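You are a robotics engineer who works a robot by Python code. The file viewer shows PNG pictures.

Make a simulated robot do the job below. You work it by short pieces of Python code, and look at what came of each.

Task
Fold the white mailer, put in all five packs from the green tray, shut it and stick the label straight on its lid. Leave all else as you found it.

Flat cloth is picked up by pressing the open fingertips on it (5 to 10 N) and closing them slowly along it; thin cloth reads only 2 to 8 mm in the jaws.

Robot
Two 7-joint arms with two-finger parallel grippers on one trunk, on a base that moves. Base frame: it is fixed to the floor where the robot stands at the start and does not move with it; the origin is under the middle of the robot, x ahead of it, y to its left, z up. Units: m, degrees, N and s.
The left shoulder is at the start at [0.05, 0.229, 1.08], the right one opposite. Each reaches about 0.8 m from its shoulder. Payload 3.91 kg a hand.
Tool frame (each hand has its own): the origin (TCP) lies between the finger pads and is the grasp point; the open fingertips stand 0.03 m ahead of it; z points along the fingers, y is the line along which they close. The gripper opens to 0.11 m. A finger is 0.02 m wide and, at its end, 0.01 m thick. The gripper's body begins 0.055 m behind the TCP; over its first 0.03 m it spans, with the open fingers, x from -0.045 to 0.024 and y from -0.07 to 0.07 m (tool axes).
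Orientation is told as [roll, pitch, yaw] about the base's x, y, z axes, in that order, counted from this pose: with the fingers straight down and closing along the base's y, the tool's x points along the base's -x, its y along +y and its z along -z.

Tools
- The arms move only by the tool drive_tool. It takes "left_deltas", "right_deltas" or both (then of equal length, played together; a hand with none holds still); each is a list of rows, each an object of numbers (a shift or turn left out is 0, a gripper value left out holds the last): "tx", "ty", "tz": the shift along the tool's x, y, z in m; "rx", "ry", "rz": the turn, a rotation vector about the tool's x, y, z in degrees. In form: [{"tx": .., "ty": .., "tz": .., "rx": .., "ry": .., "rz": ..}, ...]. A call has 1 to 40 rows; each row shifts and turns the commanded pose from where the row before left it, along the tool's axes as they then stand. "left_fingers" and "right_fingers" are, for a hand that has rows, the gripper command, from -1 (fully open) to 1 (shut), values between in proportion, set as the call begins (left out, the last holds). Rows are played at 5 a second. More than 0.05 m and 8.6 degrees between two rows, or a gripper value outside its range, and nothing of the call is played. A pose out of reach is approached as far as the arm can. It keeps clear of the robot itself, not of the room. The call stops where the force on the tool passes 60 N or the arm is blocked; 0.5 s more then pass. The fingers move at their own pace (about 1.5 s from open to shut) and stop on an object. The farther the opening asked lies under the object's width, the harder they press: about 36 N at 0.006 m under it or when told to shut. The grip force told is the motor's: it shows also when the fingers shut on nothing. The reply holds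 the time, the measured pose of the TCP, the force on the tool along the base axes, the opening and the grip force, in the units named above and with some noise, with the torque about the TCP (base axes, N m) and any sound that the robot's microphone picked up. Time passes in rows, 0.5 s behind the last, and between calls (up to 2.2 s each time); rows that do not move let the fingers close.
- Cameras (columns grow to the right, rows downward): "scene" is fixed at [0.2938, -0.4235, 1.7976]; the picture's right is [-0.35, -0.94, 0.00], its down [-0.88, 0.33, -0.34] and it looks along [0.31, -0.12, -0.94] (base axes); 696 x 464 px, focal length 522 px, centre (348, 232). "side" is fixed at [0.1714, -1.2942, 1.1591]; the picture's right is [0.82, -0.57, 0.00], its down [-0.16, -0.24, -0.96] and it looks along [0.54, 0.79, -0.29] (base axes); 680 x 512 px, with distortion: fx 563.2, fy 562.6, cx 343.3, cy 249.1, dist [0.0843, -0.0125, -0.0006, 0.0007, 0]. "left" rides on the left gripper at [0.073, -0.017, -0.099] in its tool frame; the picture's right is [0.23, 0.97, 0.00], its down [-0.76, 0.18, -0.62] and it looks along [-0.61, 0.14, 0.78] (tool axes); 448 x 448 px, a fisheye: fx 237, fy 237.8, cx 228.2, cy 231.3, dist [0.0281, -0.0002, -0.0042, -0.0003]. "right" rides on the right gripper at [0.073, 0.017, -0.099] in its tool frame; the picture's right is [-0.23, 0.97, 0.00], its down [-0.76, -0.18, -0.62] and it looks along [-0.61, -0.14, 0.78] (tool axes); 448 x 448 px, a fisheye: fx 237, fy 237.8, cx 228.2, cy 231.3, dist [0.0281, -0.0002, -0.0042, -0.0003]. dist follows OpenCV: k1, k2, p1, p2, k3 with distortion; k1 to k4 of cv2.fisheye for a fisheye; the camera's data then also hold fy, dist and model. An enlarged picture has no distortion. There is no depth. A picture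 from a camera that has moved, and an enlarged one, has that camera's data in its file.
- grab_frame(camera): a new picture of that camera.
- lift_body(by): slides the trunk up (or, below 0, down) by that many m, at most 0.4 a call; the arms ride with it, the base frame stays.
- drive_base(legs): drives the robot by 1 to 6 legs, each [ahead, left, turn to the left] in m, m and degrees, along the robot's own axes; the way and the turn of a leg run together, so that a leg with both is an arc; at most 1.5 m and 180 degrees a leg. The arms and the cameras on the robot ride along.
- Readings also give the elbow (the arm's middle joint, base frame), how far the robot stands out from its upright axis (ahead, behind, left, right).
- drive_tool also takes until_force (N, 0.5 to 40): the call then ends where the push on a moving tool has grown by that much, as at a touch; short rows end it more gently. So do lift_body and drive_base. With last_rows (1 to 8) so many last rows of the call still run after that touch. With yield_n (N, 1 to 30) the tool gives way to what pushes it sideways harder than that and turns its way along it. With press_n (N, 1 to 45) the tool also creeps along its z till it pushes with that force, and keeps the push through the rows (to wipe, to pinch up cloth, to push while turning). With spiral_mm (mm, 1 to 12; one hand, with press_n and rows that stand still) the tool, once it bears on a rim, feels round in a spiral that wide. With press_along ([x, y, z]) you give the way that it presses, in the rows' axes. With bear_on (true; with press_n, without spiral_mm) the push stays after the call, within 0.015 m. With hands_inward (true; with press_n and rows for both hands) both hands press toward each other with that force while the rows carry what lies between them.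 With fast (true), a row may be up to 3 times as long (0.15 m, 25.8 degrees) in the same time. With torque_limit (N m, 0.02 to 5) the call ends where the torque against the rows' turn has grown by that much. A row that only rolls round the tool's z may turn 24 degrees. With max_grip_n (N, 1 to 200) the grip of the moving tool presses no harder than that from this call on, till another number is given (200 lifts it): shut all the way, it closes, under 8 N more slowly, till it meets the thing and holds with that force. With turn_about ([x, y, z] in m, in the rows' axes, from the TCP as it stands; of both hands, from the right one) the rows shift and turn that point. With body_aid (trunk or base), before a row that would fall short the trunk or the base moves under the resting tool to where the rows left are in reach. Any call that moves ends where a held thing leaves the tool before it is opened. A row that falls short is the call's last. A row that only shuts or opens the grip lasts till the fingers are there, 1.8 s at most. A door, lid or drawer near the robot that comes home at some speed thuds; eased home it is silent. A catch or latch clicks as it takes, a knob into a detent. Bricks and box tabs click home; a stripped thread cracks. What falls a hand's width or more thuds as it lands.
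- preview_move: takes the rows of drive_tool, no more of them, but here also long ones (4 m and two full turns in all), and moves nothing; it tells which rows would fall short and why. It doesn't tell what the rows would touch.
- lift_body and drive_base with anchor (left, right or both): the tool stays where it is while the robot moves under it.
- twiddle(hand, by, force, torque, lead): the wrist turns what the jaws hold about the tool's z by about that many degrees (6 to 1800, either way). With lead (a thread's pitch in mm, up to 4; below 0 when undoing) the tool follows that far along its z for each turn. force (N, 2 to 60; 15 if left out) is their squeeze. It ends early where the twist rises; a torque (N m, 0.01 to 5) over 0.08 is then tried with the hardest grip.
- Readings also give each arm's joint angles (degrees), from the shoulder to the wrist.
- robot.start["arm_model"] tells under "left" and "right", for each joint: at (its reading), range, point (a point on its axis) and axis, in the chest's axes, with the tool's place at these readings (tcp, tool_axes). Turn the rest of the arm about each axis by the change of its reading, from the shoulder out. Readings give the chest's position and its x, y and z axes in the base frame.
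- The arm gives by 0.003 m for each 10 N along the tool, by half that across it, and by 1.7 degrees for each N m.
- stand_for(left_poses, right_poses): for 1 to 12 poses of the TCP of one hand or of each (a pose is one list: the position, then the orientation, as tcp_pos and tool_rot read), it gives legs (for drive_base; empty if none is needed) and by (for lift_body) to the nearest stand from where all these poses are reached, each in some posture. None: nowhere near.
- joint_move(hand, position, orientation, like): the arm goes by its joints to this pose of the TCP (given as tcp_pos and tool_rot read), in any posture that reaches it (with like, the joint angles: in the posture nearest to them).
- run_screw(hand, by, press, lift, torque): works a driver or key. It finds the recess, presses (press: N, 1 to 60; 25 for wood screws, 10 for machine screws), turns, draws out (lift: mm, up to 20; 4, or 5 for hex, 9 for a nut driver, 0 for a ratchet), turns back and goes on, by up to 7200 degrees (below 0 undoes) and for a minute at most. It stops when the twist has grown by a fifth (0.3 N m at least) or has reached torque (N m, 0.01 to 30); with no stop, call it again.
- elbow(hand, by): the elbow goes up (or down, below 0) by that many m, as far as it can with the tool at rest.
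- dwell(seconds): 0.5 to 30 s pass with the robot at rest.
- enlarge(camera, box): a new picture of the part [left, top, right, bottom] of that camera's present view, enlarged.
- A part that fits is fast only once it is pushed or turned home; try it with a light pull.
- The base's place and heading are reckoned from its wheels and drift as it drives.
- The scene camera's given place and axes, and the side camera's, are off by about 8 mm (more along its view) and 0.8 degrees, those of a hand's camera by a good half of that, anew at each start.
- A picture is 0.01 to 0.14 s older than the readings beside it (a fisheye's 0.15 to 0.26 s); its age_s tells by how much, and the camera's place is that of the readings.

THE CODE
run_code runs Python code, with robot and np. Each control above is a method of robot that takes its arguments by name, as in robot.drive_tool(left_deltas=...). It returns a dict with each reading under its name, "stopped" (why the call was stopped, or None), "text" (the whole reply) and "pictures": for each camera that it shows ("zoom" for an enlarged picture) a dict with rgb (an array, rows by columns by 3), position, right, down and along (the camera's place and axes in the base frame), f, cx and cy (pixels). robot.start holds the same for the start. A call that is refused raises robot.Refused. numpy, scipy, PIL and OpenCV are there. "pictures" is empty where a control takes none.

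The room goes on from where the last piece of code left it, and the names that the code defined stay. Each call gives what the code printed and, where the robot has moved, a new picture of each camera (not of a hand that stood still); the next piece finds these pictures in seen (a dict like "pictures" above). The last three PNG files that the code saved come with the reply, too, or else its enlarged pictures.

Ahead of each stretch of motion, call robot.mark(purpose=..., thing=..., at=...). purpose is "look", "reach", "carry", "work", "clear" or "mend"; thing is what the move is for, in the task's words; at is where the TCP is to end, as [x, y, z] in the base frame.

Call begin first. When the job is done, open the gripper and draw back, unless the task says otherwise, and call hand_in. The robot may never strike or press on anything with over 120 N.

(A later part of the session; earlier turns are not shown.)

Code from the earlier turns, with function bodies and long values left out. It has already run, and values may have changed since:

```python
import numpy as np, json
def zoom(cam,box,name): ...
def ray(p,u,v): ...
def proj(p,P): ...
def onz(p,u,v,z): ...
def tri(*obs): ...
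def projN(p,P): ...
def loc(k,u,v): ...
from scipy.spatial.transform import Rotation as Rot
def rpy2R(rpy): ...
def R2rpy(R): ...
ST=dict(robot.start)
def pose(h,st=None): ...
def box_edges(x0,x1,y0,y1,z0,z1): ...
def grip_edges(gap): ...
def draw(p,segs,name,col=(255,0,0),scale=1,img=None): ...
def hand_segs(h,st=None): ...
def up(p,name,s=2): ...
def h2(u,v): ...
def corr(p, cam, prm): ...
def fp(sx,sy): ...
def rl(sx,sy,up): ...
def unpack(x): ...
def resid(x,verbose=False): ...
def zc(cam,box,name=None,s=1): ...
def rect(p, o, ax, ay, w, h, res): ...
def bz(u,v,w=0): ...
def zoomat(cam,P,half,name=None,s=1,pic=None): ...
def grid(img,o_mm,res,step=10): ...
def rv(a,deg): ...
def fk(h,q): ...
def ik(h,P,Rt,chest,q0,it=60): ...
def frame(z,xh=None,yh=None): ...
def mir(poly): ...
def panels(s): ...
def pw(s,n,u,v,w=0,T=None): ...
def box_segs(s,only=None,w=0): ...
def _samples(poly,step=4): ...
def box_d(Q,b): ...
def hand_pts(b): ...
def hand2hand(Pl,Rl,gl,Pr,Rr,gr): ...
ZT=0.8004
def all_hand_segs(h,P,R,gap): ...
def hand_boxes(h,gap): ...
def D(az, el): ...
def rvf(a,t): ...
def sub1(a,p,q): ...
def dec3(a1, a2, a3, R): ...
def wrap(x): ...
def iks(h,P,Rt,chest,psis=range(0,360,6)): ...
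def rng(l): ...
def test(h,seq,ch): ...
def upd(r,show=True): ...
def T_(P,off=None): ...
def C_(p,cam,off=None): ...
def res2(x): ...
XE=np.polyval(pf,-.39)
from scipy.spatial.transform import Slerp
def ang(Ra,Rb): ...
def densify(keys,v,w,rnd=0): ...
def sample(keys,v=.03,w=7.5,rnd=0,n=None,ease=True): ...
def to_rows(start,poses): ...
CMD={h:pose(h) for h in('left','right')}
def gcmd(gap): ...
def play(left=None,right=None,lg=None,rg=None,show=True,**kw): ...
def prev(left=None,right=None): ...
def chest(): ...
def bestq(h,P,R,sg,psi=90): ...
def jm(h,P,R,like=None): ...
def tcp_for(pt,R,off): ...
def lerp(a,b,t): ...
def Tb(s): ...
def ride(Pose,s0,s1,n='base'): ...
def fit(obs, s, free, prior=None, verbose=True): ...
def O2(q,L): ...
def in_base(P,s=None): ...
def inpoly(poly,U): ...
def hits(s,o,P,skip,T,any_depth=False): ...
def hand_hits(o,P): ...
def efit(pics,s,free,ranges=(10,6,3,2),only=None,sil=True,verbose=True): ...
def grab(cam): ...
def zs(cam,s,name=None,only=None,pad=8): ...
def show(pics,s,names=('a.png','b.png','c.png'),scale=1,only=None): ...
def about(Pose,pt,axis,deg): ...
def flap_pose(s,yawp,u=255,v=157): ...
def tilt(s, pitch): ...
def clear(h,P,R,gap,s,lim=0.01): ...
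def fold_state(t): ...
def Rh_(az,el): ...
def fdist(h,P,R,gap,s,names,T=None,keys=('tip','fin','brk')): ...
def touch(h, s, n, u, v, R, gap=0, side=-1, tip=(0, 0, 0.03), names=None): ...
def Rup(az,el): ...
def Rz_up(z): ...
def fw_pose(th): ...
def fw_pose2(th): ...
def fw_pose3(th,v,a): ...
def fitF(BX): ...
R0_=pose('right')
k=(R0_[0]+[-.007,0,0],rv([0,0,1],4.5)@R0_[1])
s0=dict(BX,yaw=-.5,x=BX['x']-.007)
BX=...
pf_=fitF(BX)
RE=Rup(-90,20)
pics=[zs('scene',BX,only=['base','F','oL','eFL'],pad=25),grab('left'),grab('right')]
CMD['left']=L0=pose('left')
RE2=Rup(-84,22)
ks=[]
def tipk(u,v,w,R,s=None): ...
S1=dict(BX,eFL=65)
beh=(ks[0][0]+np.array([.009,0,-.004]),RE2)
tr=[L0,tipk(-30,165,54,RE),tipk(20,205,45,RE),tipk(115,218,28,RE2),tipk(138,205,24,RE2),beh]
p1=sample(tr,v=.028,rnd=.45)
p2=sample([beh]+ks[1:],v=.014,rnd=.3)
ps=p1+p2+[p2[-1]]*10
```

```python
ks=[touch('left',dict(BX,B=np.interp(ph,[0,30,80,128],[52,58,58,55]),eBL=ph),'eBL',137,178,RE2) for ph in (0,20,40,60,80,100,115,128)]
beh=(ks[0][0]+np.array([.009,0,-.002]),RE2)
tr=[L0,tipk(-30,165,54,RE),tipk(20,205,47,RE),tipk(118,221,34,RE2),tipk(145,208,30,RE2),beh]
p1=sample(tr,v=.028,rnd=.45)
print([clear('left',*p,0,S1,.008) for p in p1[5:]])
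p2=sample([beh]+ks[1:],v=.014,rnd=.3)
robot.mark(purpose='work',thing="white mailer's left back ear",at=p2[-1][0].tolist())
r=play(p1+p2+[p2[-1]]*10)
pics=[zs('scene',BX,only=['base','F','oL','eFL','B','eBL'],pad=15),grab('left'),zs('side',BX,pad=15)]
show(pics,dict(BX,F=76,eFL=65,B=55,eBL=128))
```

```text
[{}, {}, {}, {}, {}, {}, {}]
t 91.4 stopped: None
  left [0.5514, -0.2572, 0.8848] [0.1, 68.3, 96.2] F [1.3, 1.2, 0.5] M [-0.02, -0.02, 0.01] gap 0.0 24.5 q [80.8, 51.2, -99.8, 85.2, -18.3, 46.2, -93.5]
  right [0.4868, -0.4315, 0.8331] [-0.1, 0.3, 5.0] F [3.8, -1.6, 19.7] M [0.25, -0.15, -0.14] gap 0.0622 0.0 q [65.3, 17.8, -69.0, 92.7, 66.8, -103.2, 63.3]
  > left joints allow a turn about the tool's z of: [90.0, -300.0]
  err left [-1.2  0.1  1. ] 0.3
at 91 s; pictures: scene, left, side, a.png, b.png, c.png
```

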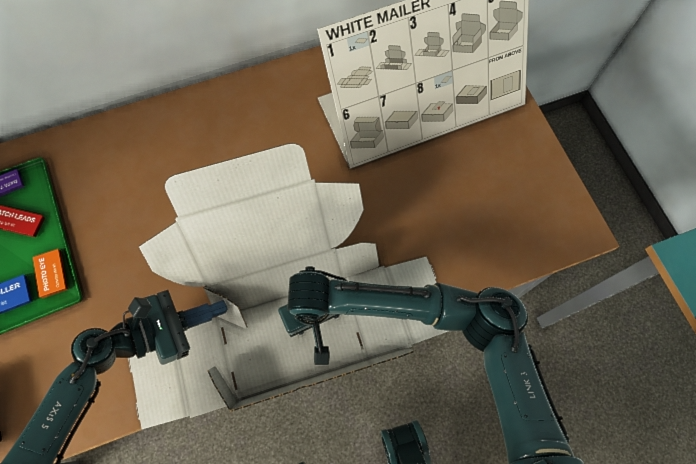

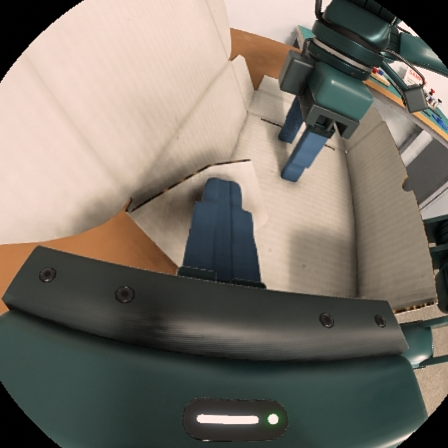

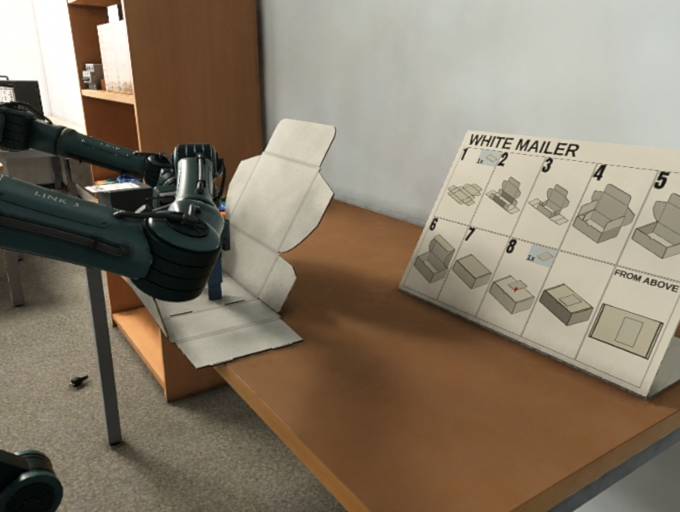

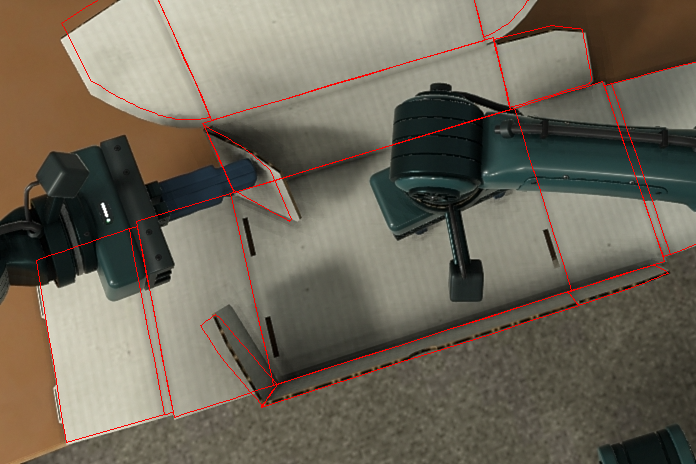

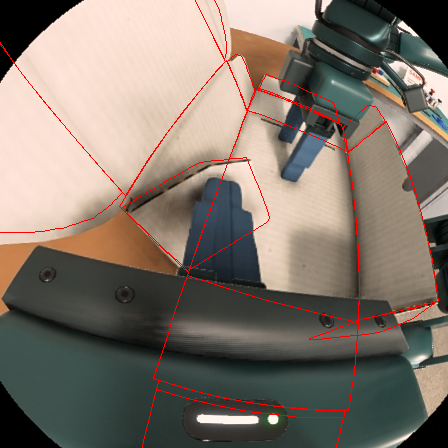

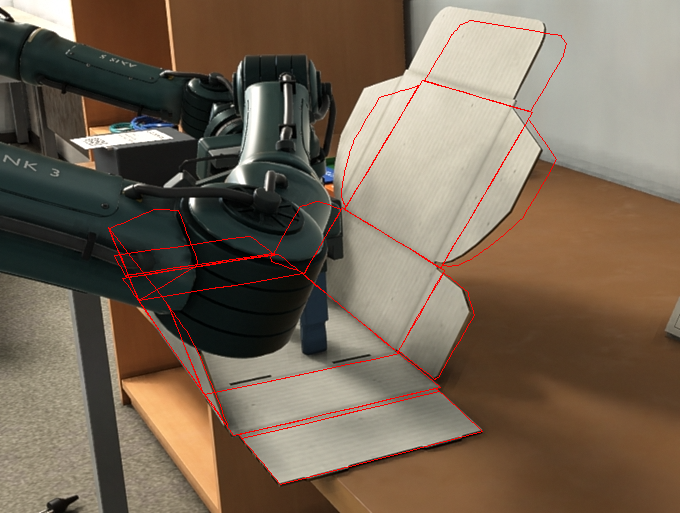

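```python
BX.update(F=76,eFL=74,eBL=65,B=53,lid=-1)
CMD['left']=L0=pose('left')
RS=Rup(-50,12)
und=tipk(-80.5,203,-17,RS)
print(clear('left',*und,0,BX,.012))
V=hand_pts(hand_boxes('left',0)['tip+'])@RS.T+und[0];V2=hand_pts(hand_boxes('left',0)['tip-'])@RS.T+und[0]
print('nearest to table edge',(XE-0.0009-max(V[:,0].max(),V2[:,0].max()))*1000)
tr=[L0,tipk(55,165,72,RE2),tipk(0,215,62,Rup(-75,20)),tipk(-95,232,30,Rup(-58,15)),tipk(-112,232,-12,RS),tipk(-100,224,-17,RS),und]
p1=sample(tr,v=.024,rnd=.4)
for p in p1: print(np.round(p[0],3),clear('left',*p,0,BX,.008))
test('left',[('und',*und)],chest());prev(p1)
```

```text
{'tip+/oL': 4.4, 'tip-/oL': 3.7, 'tip+/sL': 7.2, 'tip-/sL': 3.4, 'tip+/iL': 10.8, 'tip-/iL': 3.4, 'fin-/iL': 8.5}
nearest to table edge 2.720972257495624
[ 0.549 -0.246  0.885] {'fin+/eBL': -5.6, 'tip-/eBL': 5.6, 'fin-/eBL': -8.3}
[ 0.543 -0.223  0.885] {'tip+/eBL': -4.8, 'fin+/eBL': -2.4, 'tip-/eBL': -5.8, 'fin-/eBL': -4.2}
[ 0.538 -0.2    0.885] {'tip+/eBL': -6.4, 'tip-/eBL': -4.0}
[ 0.527 -0.181  0.884] {}
[ 0.51  -0.165  0.88 ] {}
[ 0.493 -0.149  0.877] {}
[ 0.475 -0.136  0.873] {}
[ 0.454 -0.13   0.866] {}
[ 0.432 -0.126  0.859] {}
[ 0.41  -0.122  0.851] {}
[ 0.389 -0.118  0.844] {}
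[ 0.372 -0.116  0.83 ] {}
[ 0.362 -0.116  0.81 ] {}
[ 0.363 -0.122  0.794] {}
[ 0.378 -0.138  0.791] {'tip+/oL': 7.0, 'tip-/oL': 6.2, 'tip-/sL': 5.7, 'tip-/iL': 5.7}
[ 0.385 -0.147  0.791] {'tip+/oL': 4.4, 'tip-/oL': 3.7, 'tip+/sL': 7.2, 'tip-/sL': 3.4, 'tip-/iL': 3.4}
und      | q6+ [[66, 180]] [-35, 57, 0, 117, -36, 26, -105] | q6- [[54, 72], [90, 180]] [-35, 57, 0, 117, 144, -26, 75]
every row is in reach
at 91 s; pictures: scene, side
```

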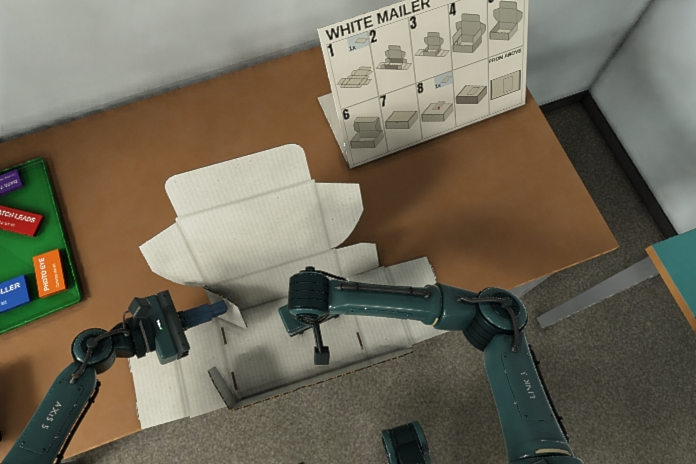

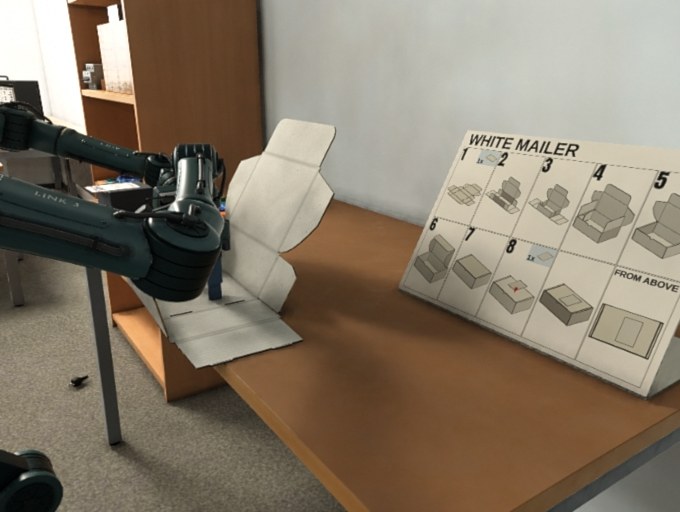

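```python
und=tipk(-82,202,-17.5,RS);tr[-1]=und
p1=sample(tr,v=.024,rnd=.4)
robot.mark(purpose='reach',thing="white mailer's left side wall",at=und[0].tolist())
r=play(p1+[p1[-1]])
pics=[zs('scene',BX,only=['base','F','oL','eFL','B','eBL','iL'],pad=15),zc('left',[130,90,330,290]),grab('right')]
edge=[(np.array([XE-.0043*(y+.39),y,ZT]),np.array([XE-.0043*(y+.29),y+.1,ZT])) for y in(-.4,-.3,-.2,-.1)]
draw(pics[0],box_segs(BX)+edge,'a.png');draw(pics[1],box_segs(BX,w=1.5)+edge,'b.png',scale=2);draw(pics[2],box_segs(BX),'c.png')
```

```text
t 96.5 stopped: None
  left [0.3844, -0.15, 0.7896] [-0.9, 77.9, 129.1] F [-0.9, -0.1, 0.1] M [0.0, 0.0, 0.02] gap 0.0 24.8 q [-34.6, 55.4, 0.4, 117.8, -39.3, 26.4, -102.3]
  right [0.4857, -0.4314, 0.833] [-0.1, 0.3, 5.0] F [4.7, -1.2, 19.5] M [0.22, -0.17, -0.15] gap 0.0622 0.1 q [65.3, 17.8, -69.1, 92.7, 66.9, -103.2, 63.3]
  > left joints allow a turn about the tool's z of: [90.0, -340.0]
  err left [ 0.6 -1.8 -1. ] 0.2
at 96 s; pictures: scene, left, side, a.png, b.png, c.png
```

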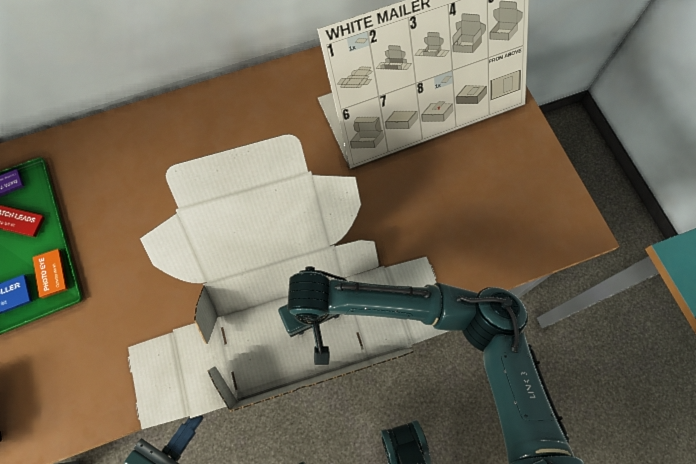

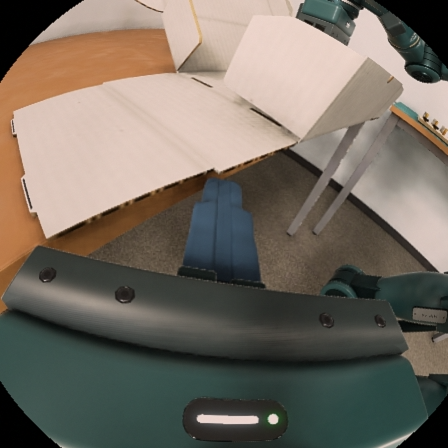

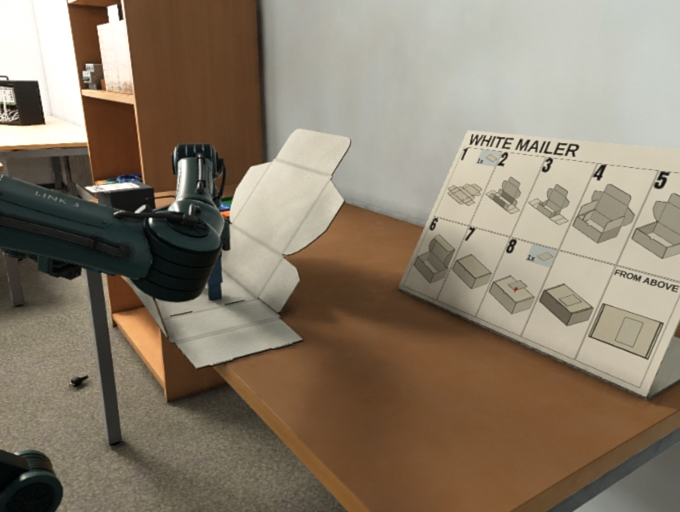

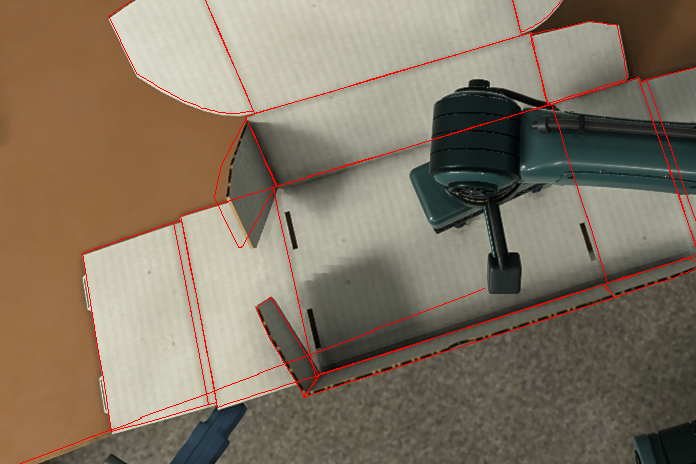

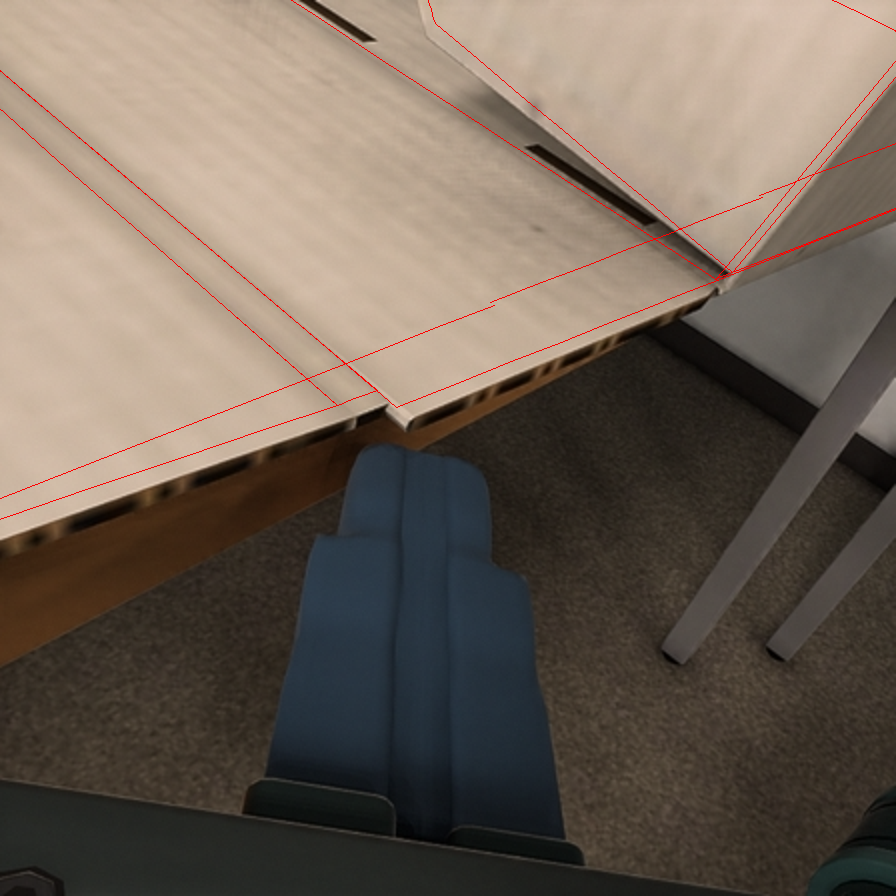

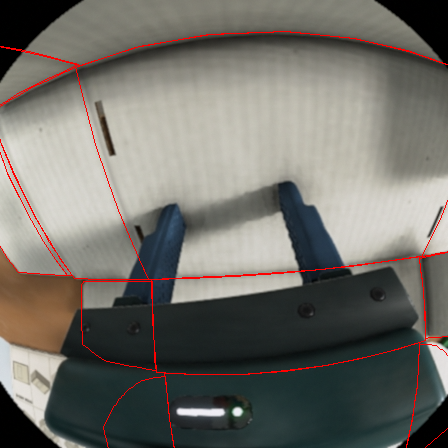

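```python
BX.update(eBL=76)
CMD['left']=L0=pose('left')
SW=['oL','sL','iL']
ks=[]
for al,n,u,v,az,el in [(6,'oL',-82,202,-50,10),(15,'oL',-78,203,-50,4),(25,'oL',-66,215,-55,2),(35,'iL',-50,235,-62,4),(48,'iL',-35,255,-70,8),(62,'iL',-22,265,-78,14),(78,'iL',-15,268,-85,20),(92,'iL',-12,268,-90,25)]:
    s=dict(BX,oL=al,eFL=max(74,min(90,74+(al-40)*.4)),eBL=max(76,min(90,76+(al-69)*.7)))
    p=touch('left',s,n,u,v,Rup(az,el),names=SW);ks.append(p);print(al,np.round(p[0],3),clear('left',*p,0,s,.008),hand2hand(*p,0,*pose('right'),.062))
ps=sample([L0]+ks,v=.013,w=5,rnd=.3);print(len(ps))
prev(ps)
```

```text
6 [ 0.384 -0.147  0.803] {'tip+/oL': 0.3, 'tip-/oL': 0.1, 'tip+/sL': 6.3, 'tip-/sL': 0.5, 'tip-/iL': 1.4} (223, ('tip+', 'fin+'))
15 [ 0.388 -0.146  0.811] {'tip+/oL': 0.1, 'tip-/oL': 1.7, 'tip+/sL': 3.0, 'tip-/sL': 2.4, 'tip+/iL': 7.3, 'tip-/iL': 3.8} (220, ('tip+', 'body'))
25 [ 0.402 -0.137  0.828] {'tip+/oL': 1.7, 'tip-/oL': 7.8, 'tip+/sL': 0.1, 'tip-/sL': 2.7, 'tip+/iL': 1.2, 'tip-/iL': 2.7} (221, ('tip+', 'body'))
35 [ 0.422 -0.125  0.855] {'tip+/iL': 0.2, 'tip-/iL': 2.8} (224, ('tip+', 'body'))
48 [ 0.44  -0.126  0.893] {'tip+/iL': 0.1, 'tip-/iL': 1.7} (219, ('tip+', 'body'))
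62 [ 0.456 -0.147  0.926] {'tip+/iL': 0.2, 'tip-/iL': 1.7} (198, ('tip+', 'body'))
78 [ 0.465 -0.184  0.948] {'tip+/iL': 0.1, 'tip-/iL': 0.9} (161, ('tip+', 'body'))
92 [ 0.469 -0.22   0.955] {'tip+/iL': 0.1, 'tip-/iL': 0.5} (124, ('tip-', 'body'))
21
every row is in reach
at 96 s; pictures: scene, side
```

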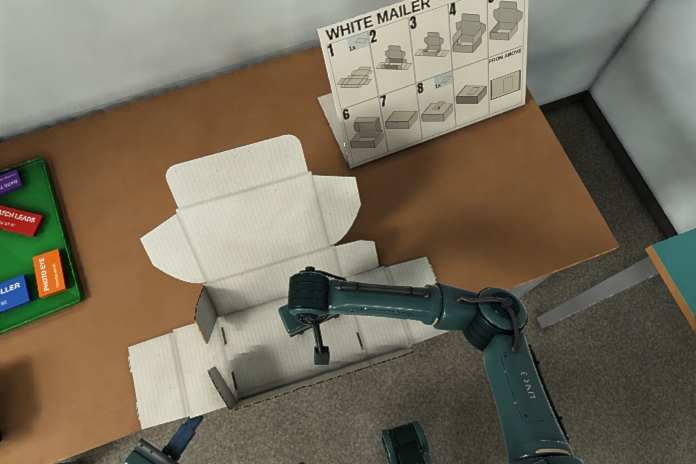

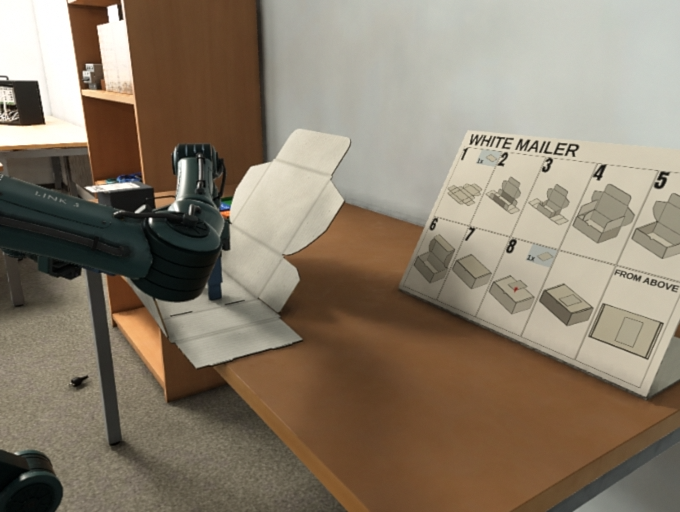

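```python
ks[1]=(ks[1][0]+[-.003,0,.001],ks[1][1])
ps=sample([L0]+ks,v=.013,w=5,rnd=.3)
robot.mark(purpose='work',thing="white mailer's left side wall",at=ps[-1][0].tolist())
r=play(ps+[ps[-1]]*3)
s0=dict(BX,oL=88,sL=3,iL=3,eFL=90,eBL=90)
pics=[zs('scene',s0,only=['base','F','oL','eFL','B','eBL','iL'],pad=15),zs('side',s0,only=['base','F','oL','eFL','B','eBL','iL'],pad=15),grab('left')]
show(pics,s0)
```

```text
t 101.3 stopped: None
  left [0.4705, -0.2184, 0.9548] [-0.2, 65.3, 90.2] F [-0.5, 0.5, -0.5] M [0.0, 0.02, 0.01] gap 0.0 24.8 q [40.5, 55.6, -33.3, 103.7, -57.7, 70.8, -59.8]
  right [0.4857, -0.4314, 0.833] [-0.1, 0.3, 5.0] F [3.7, -1.5, 20.3] M [0.25, -0.15, -0.12] gap 0.0622 0.1 q [65.3, 17.8, -69.0, 92.7, 66.9, -103.2, 63.3]
  > left joints allow a turn about the tool's z of: [120.0, -250.0]
  err left [1.7 1.6 0.1] 0.5
at 101 s; pictures: scene, left, side, a.png, b.png, c.png
```

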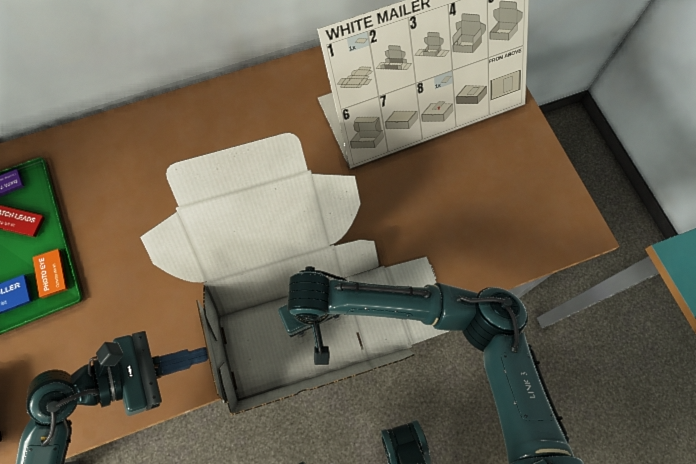

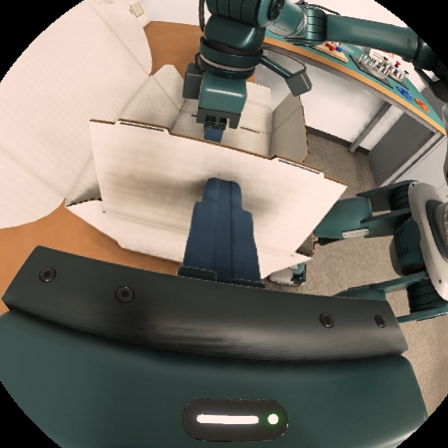

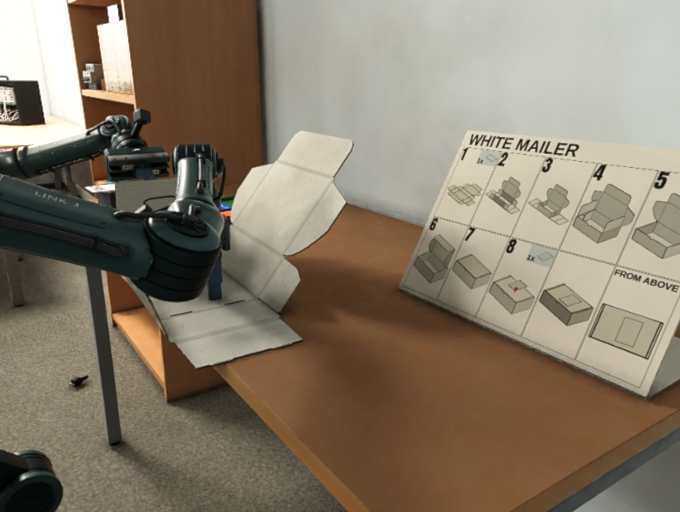

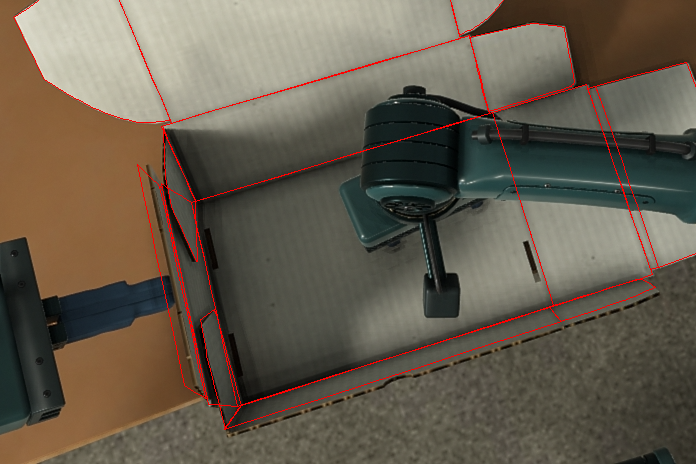

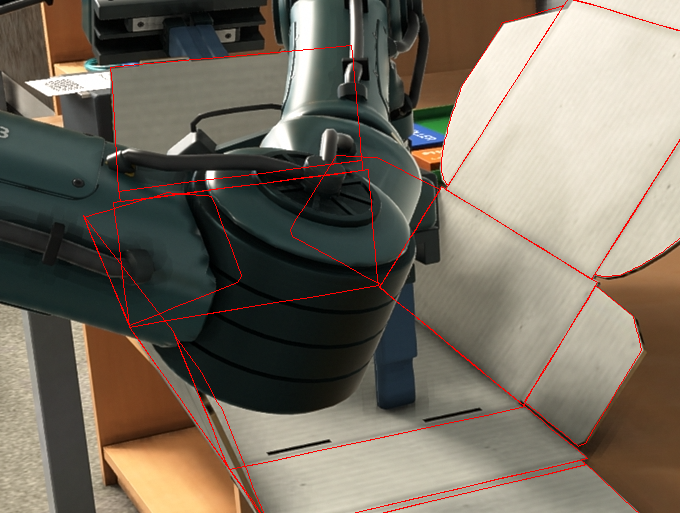

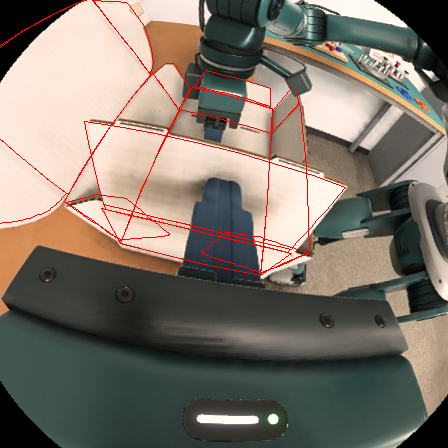

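```python
s1=dict(BX,oL=90,sL=2,iL=2,eFL=90,eBL=92,F=72,B=52)
pics=[zs('scene',s1),zs('side',s1,pad=15)]
BX=efit(pics,s1,['x','y','yaw','B','lid'],ranges=(6,3,2),only=['B','eBR','lid','T','fL','fR','iR','oR'])
def notch_pose(s,gam,h,v):
    R=panels(s)['B'][0];a=np.radians(gam);z=R@[-np.sin(a),np.cos(a),0];Rr=frame(z,xh=R[:,0])
    return pw(s,'B',82.5+h,-v)-z*.03,Rr
best=[]
for gam in(16,20,24,28):
  for h in(52,56,60,64):
    for v in(109,112,115):
        c_=clear('right',*notch_pose(BX,gam,h,v),.003,BX,.015)
        m=min([x for k,x in c_.items() if k[:3] not in('tip','fin','brk')]+[15])
        best.append((m,gam,h,v))
for v in(109,112,115): print(sorted([b for b in best if b[3]==v])[::-1][:4])
for gam,h,v in((20,60,112),):
    test('right',[('pinch',*notch_pose(BX,gam,h,v)),('pre',*notch_pose(BX,gam,100,178)),('erect',*notch_pose(dict(BX,B=86),gam,h,v))],chest())
def Rside(el,s=None): return rv([0,0,1],(s or BX)['yaw'])@frame(D(-90,el),xh=[-1,0,0])
UP=lambda g:(0,-(g/2+.005),.03)
for al,be,el in((45,0,20),(90,0,28),(90,90,62),(90,140,88)):
    s=dict(BX,B=86,oL=al,sL=be/2,iL=be/2);p=touch('left',s,'iL',-8,268,Rside(el),.07,tip=UP(.07),names=['iL','sL'])
    test('left',[(f'{al},{be}',*p)],chest());print(clear('left',*p,.07,s,.012))
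```

```text
{'x': (0.4736, 0.2), 'y': (-0.3771, 0.2), 'yaw': (-2.9, 0.0), 'B': (52.1, 0.3), 'lid': (-1.5, 0.3)} n 414 med 0.52
[(-0.6, 24, 56, 109), (-0.6, 20, 64, 109), (-0.7, 24, 60, 109), (-0.8, 28, 52, 109)]
[(1.4, 20, 64, 112), (0.4, 20, 60, 112), (-0.6, 24, 56, 112), (-0.7, 24, 60, 112)]
[(4.4, 20, 64, 115), (1.9, 20, 60, 115), (1.1, 16, 64, 115), (0.2, 20, 56, 115)]
pinch    | q6+ [[36, 180]] [68, 31, -80, 48, -27, 80, -62] | q6- [[36, 48], [90, 180]] [68, 31, -80, 48, 153, -80, 118]
pre      | q6+ [[36, 180]] [73, 29, -79, 31, -27, 95, -64] | q6- [[36, 48], [90, 180]] [73, 29, -79, 31, 153, -95, 116]
erect    | q6+ [[48, 180]] [65, 47, -77, 79, -34, 56, -84] | q6- [[48, 54], [84, 180]] [65, 47, -77, 79, 146, -56, 96]
45,0     | q6+ [[12, 30], [54, 90], [132, 156]] [54, 67, -67, 80, -30, 78, 170] | q6- [[12, 30], [78, 156]] [46, 65, -55, 80, 145, -80, -6]
{'tip-/iL': 0.1, 'fin-/iL': 8.3}
90,0     | q6+ [[30, 66], [90, 168]] [63, 65, -69, 99, -42, 64, -167] | q6- [[30, 42], [72, 168]] [63, 65, -69, 99, 138, -64, 13]
{'tip-/iL': 0.1}
90,90    | q6+ [[48, 144]] [80, 52, -80, 107, -77, 72, -131] | q6- [[48, 144]] [80, 52, -80, 107, 103, -72, 49]
{'tip+/oL': 9.3, 'tip-/iL': 0.2}
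90,140   | q6+ [[30, 120]] [87, 33, -82, 104, -90, 95, -112] | q6- [[30, 120]] [87, 33, -82, 104, 90, -95, 68]
{'tip+/eFL': 8.7, 'tip+/oL': -1.5, 'tip+/sL': -4.4, 'tip+/iL': -4.4}
at 101 s; pictures: 169_zoom.png, 170_zoom.png
```

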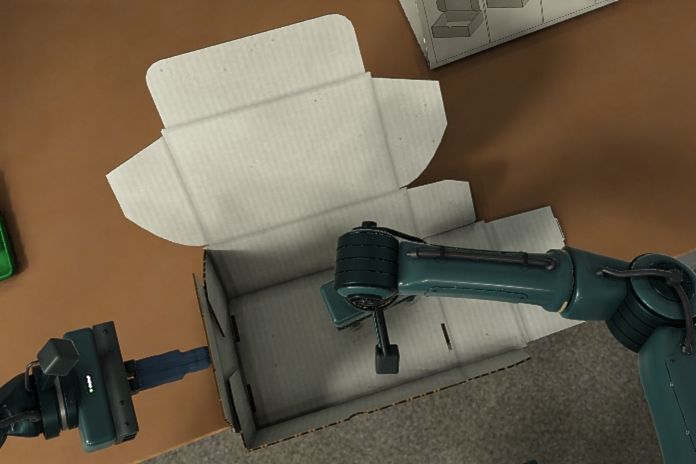

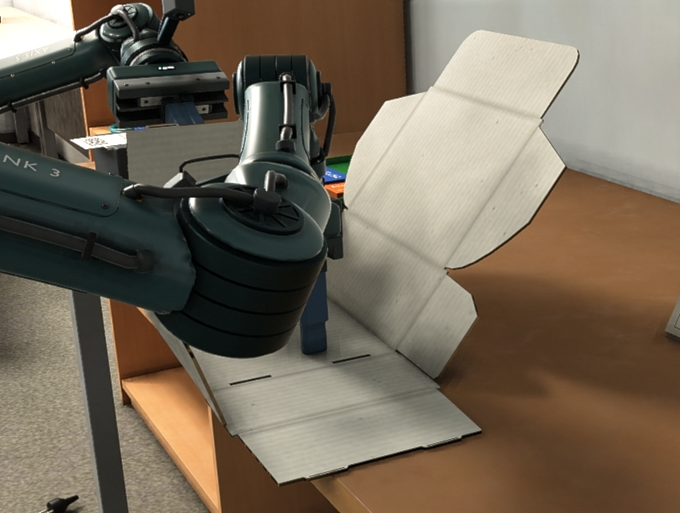

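```python
best=[]
for gam in(14,17,20,23):
  for h in(62,65,68,71):
    for v in(111,114):
        c_=clear('right',*notch_pose(BX,gam,h,v),.003,BX,.015)
        c_={k:x for k,x in c_.items() if k[:3] not in('tip','fin','brk')}
        best.append((min(c_.values()),gam,h,v,c_))
for v in(111,114):
    for b in sorted([b for b in best if b[3]==v],key=lambda b:-b[0])[:3]: print(b)
def Rside(el,az=-90): return rv([0,0,1],BX['yaw'])@frame(D(az,el),xh=D(az-90,0))
for al,be,el,az in((58,0,36,-90),(58,0,36,-78),(90,0,42,-90),(90,0,42,-80)):
    s=dict(BX,B=86,oL=al,sL=be/2,iL=be/2);p=touch('left',s,'iL',-8,268,Rside(el,az),.07,tip=UP(.07),names=['iL'])
    test('left',[(f'{al},{el},{az}',*p)],chest());print(clear('left',*p,.07,s,.012))
```

```text
(4.7, 17, 71, 111, {'body/eBR': 5.7, 'aux/eBR': 4.7, 'body/fR': 11.0, 'cam/fR': 7.3})
(3.0, 17, 68, 111, {'body/eBR': 3.0, 'aux/eBR': 3.8, 'body/fR': 12.7, 'cam/fR': 7.3})
(1.7, 14, 71, 111, {'body/eBR': 1.7, 'aux/eBR': 3.1, 'cam/fR': 14.0})
(7.0, 17, 71, 114, {'body/eBR': 7.0, 'aux/eBR': 7.6, 'body/fR': 13.4, 'cam/fR': 10.3})
(4.4, 17, 68, 114, {'body/eBR': 4.4, 'aux/eBR': 6.7, 'cam/fR': 10.3})
(3.4, 20, 65, 114, {'body/eBR': 5.7, 'aux/eBR': 7.4, 'body/fR': 12.5, 'cam/fR': 3.4})
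58,36,-90 | q6+ [[18, 66], [96, 156]] [60, 69, -64, 91, -47, 75, -171] | q6- [[18, 30], [66, 156]] [60, 69, -64, 91, 133, -75, 9]
{'tip-/iL': 0.1, 'fin-/iL': 6.9}
58,36,-78 | q6+ [[18, 60], [84, 162]] [46, 75, -50, 101, -51, 64, -161] | q6- [[18, 36], [66, 162]] [46, 75, -50, 101, 129, -64, 19]
{'tip-/iL': 0.1, 'fin-/iL': 5.6}
90,42,-90 | q6+ [[30, 48], [72, 156]] [74, 65, -74, 102, -54, 68, -154] | q6- [[30, 30], [60, 156]] [74, 65, -74, 102, 126, -68, 26]
{'tip-/iL': 0.2}
90,42,-80 | q6+ [[30, 48], [66, 162]] [70, 69, -70, 110, -60, 60, -143] | q6- [[30, 36], [60, 162]] [70, 69, -70, 110, 120, -60, 37]
{'tip-/iL': 0.1}
at 101 s; pictures: none, as the robot has not moved
```

```python
NG=(17.5,72,112)
CMD['left']=L0=pose('left');CMD['right']=R0_=pose('right')
G=.07
Rf=Rside(38,-76);sl=Slerp([0,1],Rot.from_matrix([L0[1],Rf]))
kl=[L0]
for t,al,g_ in((.2,84,.03),(.4,75,.06),(.6,67,G),(.8,61,G),(1,57,G)):
    s=dict(BX,oL=al,sL=0,iL=0);R=sl(t).as_matrix()
    p=touch('left',s,'iL',np.interp(t,[0,.4,1],[-2,8,-5]),264,R,g_,tip=UP(g_),names=['iL','sL','oL']);kl.append(p);print(al,np.round(p[0],3),clear('left',*p,g_,s,.006))
pl_=sample(kl,n=13,rnd=.4)
pre=notch_pose(BX,NG[0],100,178);fin=notch_pose(BX,*NG)
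sl=Slerp([0,1],Rot.from_matrix([R0_[1],pre[1]]));print(ang(R0_[1],pre[1]))
q0=np.array(ST['right_joint angles']);q1=bestq('right',*pre,-1,110);print(q0,q1)
def tipw(u,v,w,R): return (pw(BX,'base',u,v,w)-R@[0,0,.03],R)
kr=[R0_,(R0_[0]+[0,0,.025],R0_[1])]
for t,(u,v,w) in((.25,(25,-85,62)),(.5,(35,-125,88)),(.75,(62,-165,95)),(.92,(105,-180,88))):
    kr.append(tipw(u,v,w,Rot.from_matrix(fk('right',q0+(q1-q0)*t)[1]).as_matrix()))
kr.append(pre)
pr_=sample(kr,v=.03,w=7.8,rnd=.5);print(len(pr_))
S2=dict(BX,oL=60,sL=0,iL=0)
for p in pr_: print(np.round(p[0],3),clear('right',*p,.04,S2,.012))
pr_=[R0_]*5+pr_
prev(pl_,pr_)
```

```text
84 [ 0.465 -0.199  0.945] {'tip+/iL': 4.7, 'tip-/iL': 0.1}
75 [ 0.46  -0.171  0.93 ] {'tip-/iL': 0.2}
67 [ 0.459 -0.147  0.914] {'tip-/iL': 0.2}
61 [ 0.464 -0.131  0.904] {'tip-/iL': 0.1}
57 [ 0.47  -0.121  0.899] {'tip-/iL': 0.1, 'fin-/iL': 4.3}
138.07515018194098
[  65.3   17.8  -69.    92.7   66.9 -103.2   63.3] [ 67.9551  29.6814 -65.4169  33.2404 143.9581 -94.6116 118.8993]
20
[ 0.486 -0.432  0.846] {}
[ 0.488 -0.437  0.862] {}
[ 0.492 -0.445  0.87 ] {}
[ 0.496 -0.453  0.878] {}
[ 0.5   -0.461  0.885] {}
[ 0.504 -0.47   0.892] {}
[ 0.507 -0.48   0.897] {}
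[ 0.51  -0.491  0.902] {}
[ 0.513 -0.502  0.906] {}
[ 0.515 -0.512  0.91 ] {}
[ 0.519 -0.523  0.912] {}
[ 0.524 -0.534  0.913] {}
[ 0.529 -0.545  0.912] {}
[ 0.534 -0.556  0.912] {}
[ 0.541 -0.567  0.912] {}
[ 0.551 -0.575  0.908] {}
[ 0.564 -0.582  0.904] {}
[ 0.578 -0.588  0.899] {'tip+/eBR': 4.0}
[ 0.6   -0.59   0.892] {'tip+/eBR': 11.9}
[ 0.612 -0.591  0.888] {}
every row is in reach
at 101 s; pictures: scene, side
```

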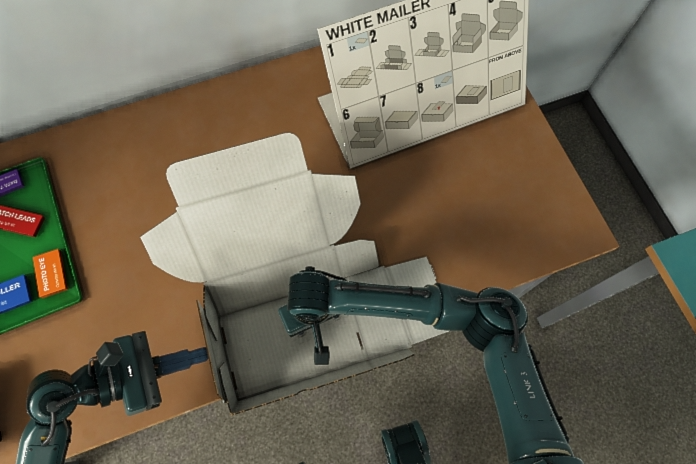

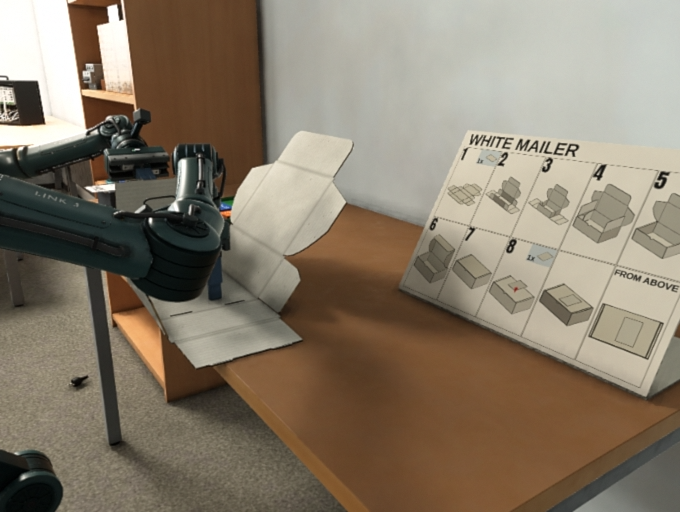

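```python
def sync(h):
    P,R=pose(h);F=np.array(ST[h+'_contact_force']);Ft=R.T@F
    d=R@(Ft*np.array([.00015,.00015,.0003])) if np.linalg.norm(F)>2.5 else 0
    CMD[h]=(P-d,R);return CMD[h]
R0c=sync('right')
kr[0]=R0c;kr[-2]=(kr[-2][0]+[0,-.006,.009],kr[-2][1]);kr[-3]=(kr[-3][0]+[0,0,.006],kr[-3][1])
pr_=sample(kr,v=.03,w=7.8,rnd=.5)
print([clear('right',*p,.062,S2,.012) for p in pr_[-6:]])
pr_=[R0c]*7+pr_
robot.mark(purpose='reach',thing="white mailer's back wall",at=pre[0].tolist())
r=play(pl_,pr_,lg=G)
s1=dict(BX,oL=58,sL=0,iL=0,eFL=78,eBL=76)
pics=[zs('scene',s1),zs('side',s1,pad=15),grab('right')]
BX=efit(pics[:2],s1,['x','y','yaw','B','lid'],ranges=(8,4,2),only=['B','eBR','lid','T','fL','fR','iR','oR'])
show(pics,BX)
```

```text
[{}, {}, {}, {'tip+/eBR': 10.1}, {}, {}]
t 107.2 stopped: None
  left [0.4686, -0.1198, 0.899] [-51.5, 0.3, 10.7] F [-0.2, 1.2, -0.5] M [0.06, -0.01, 0.0] gap 0.0695 0.0 q [25.1, 63.1, -19.2, 102.7, -68.1, 75.5, -149.7]
  right [0.6112, -0.5912, 0.8831] [-68.5, 47.4, -155.0] F [-0.9, 0.5, 0.3] M [-0.01, 0.0, -0.02] gap 0.0622 0.1 q [65.3, 28.7, -55.6, 33.2, 134.9, -97.0, 121.8]
  > left joints allow a turn about the tool's z of: [20.0, -330.0]
  > right joints allow a turn about the tool's z of: [50.0, -290.0]
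  err left [-1.1  1.2  0.4] 0.7
  err right [-1.3 -0.3 -4.9] 1.5
{'x': (0.4663, 0.2), 'y': (-0.3845, 0.2), 'yaw': (0.3, 0.1), 'B': (51.1, 0.5), 'lid': (-2.3, 0.6)} n 392 med 0.51
at 107 s; pictures: scene, right, left, side, a.png, b.png, c.png
```

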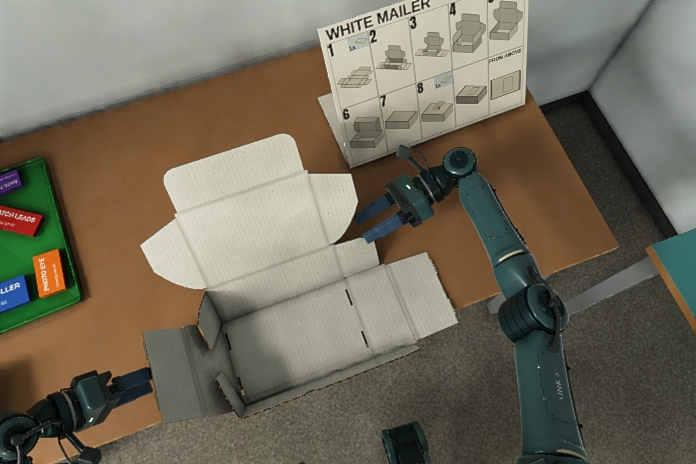

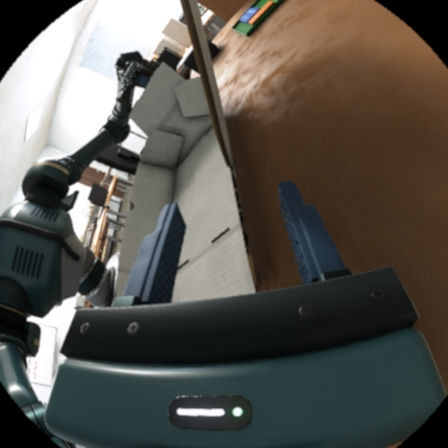

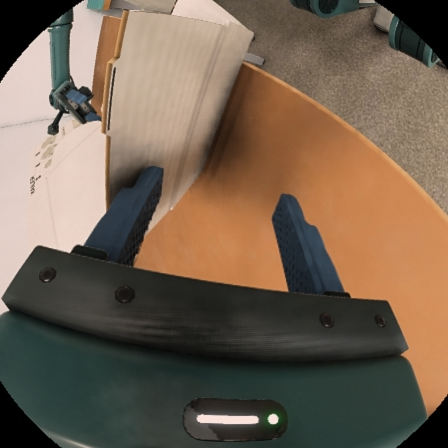

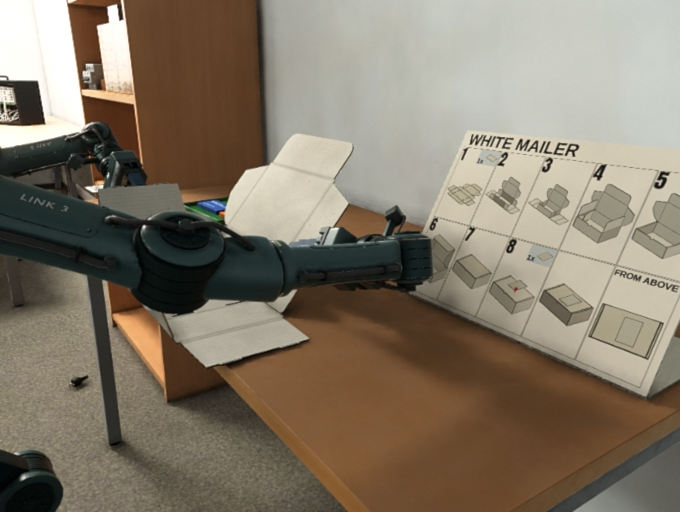

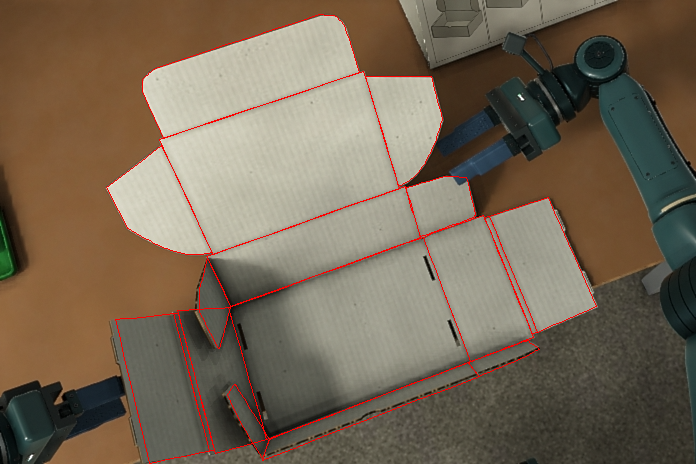

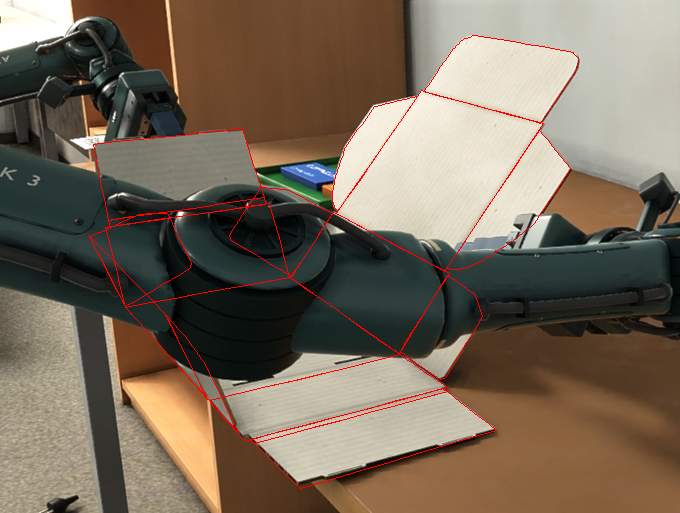

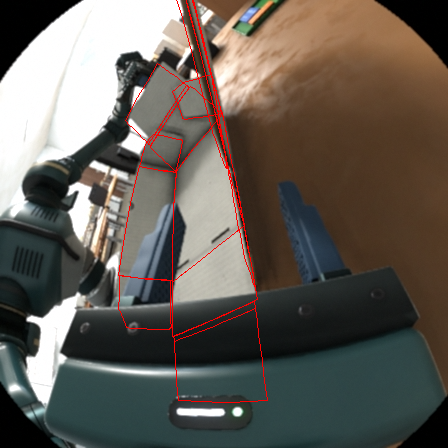

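```python
pics=[zs('scene',BX,only=['base','F','oL','oR','iR','B','eBR','fR','fL']),zs('side',BX,pad=15),zc('right',[120,40,360,280])]
t=efit(pics[:2],BX,['x','y','z','yaw','pitch','roll','B','lid','oR'],ranges=(5,3,2),only=['B','eBR','lid','T','fL','fR','iR','oR'])
t2=efit(pics[:2],BX,['x','y','yaw','B','lid','oR','oL'],ranges=(5,3,2),only=['B','eBR','lid','T','fL','fR','iR','oR','iL'])
draw(pics[0],box_segs(t2)+hand_segs('right'),'a.png',scale=2);draw(pics[2],box_segs(t2,only=['B','eBR','fR','lid','base']),'b.png',scale=2)
```

```text
{'x': (0.4649, 0.4), 'y': (-0.3845, 0.2), 'z': (0.8049, 0.5), 'yaw': (0.5, 0.1), 'pitch': (-0.8, 0.2), 'roll': (0.2, 0.1), 'B': (50.5, 0.5), 'lid': (-1.0, 0.6), 'oR': (-0.1, 0.2)} n 355 med 0.49
{'x': (0.4665, 0.2), 'y': (-0.3845, 0.2), 'yaw': (0.3, 0.0), 'B': (50.9, 0.5), 'lid': (-2.1, 0.6), 'oR': (0.6, 0.1), 'oL': (57.2, 0.3)} n 383 med 0.52
at 107 s; pictures: a.png, b.png
```

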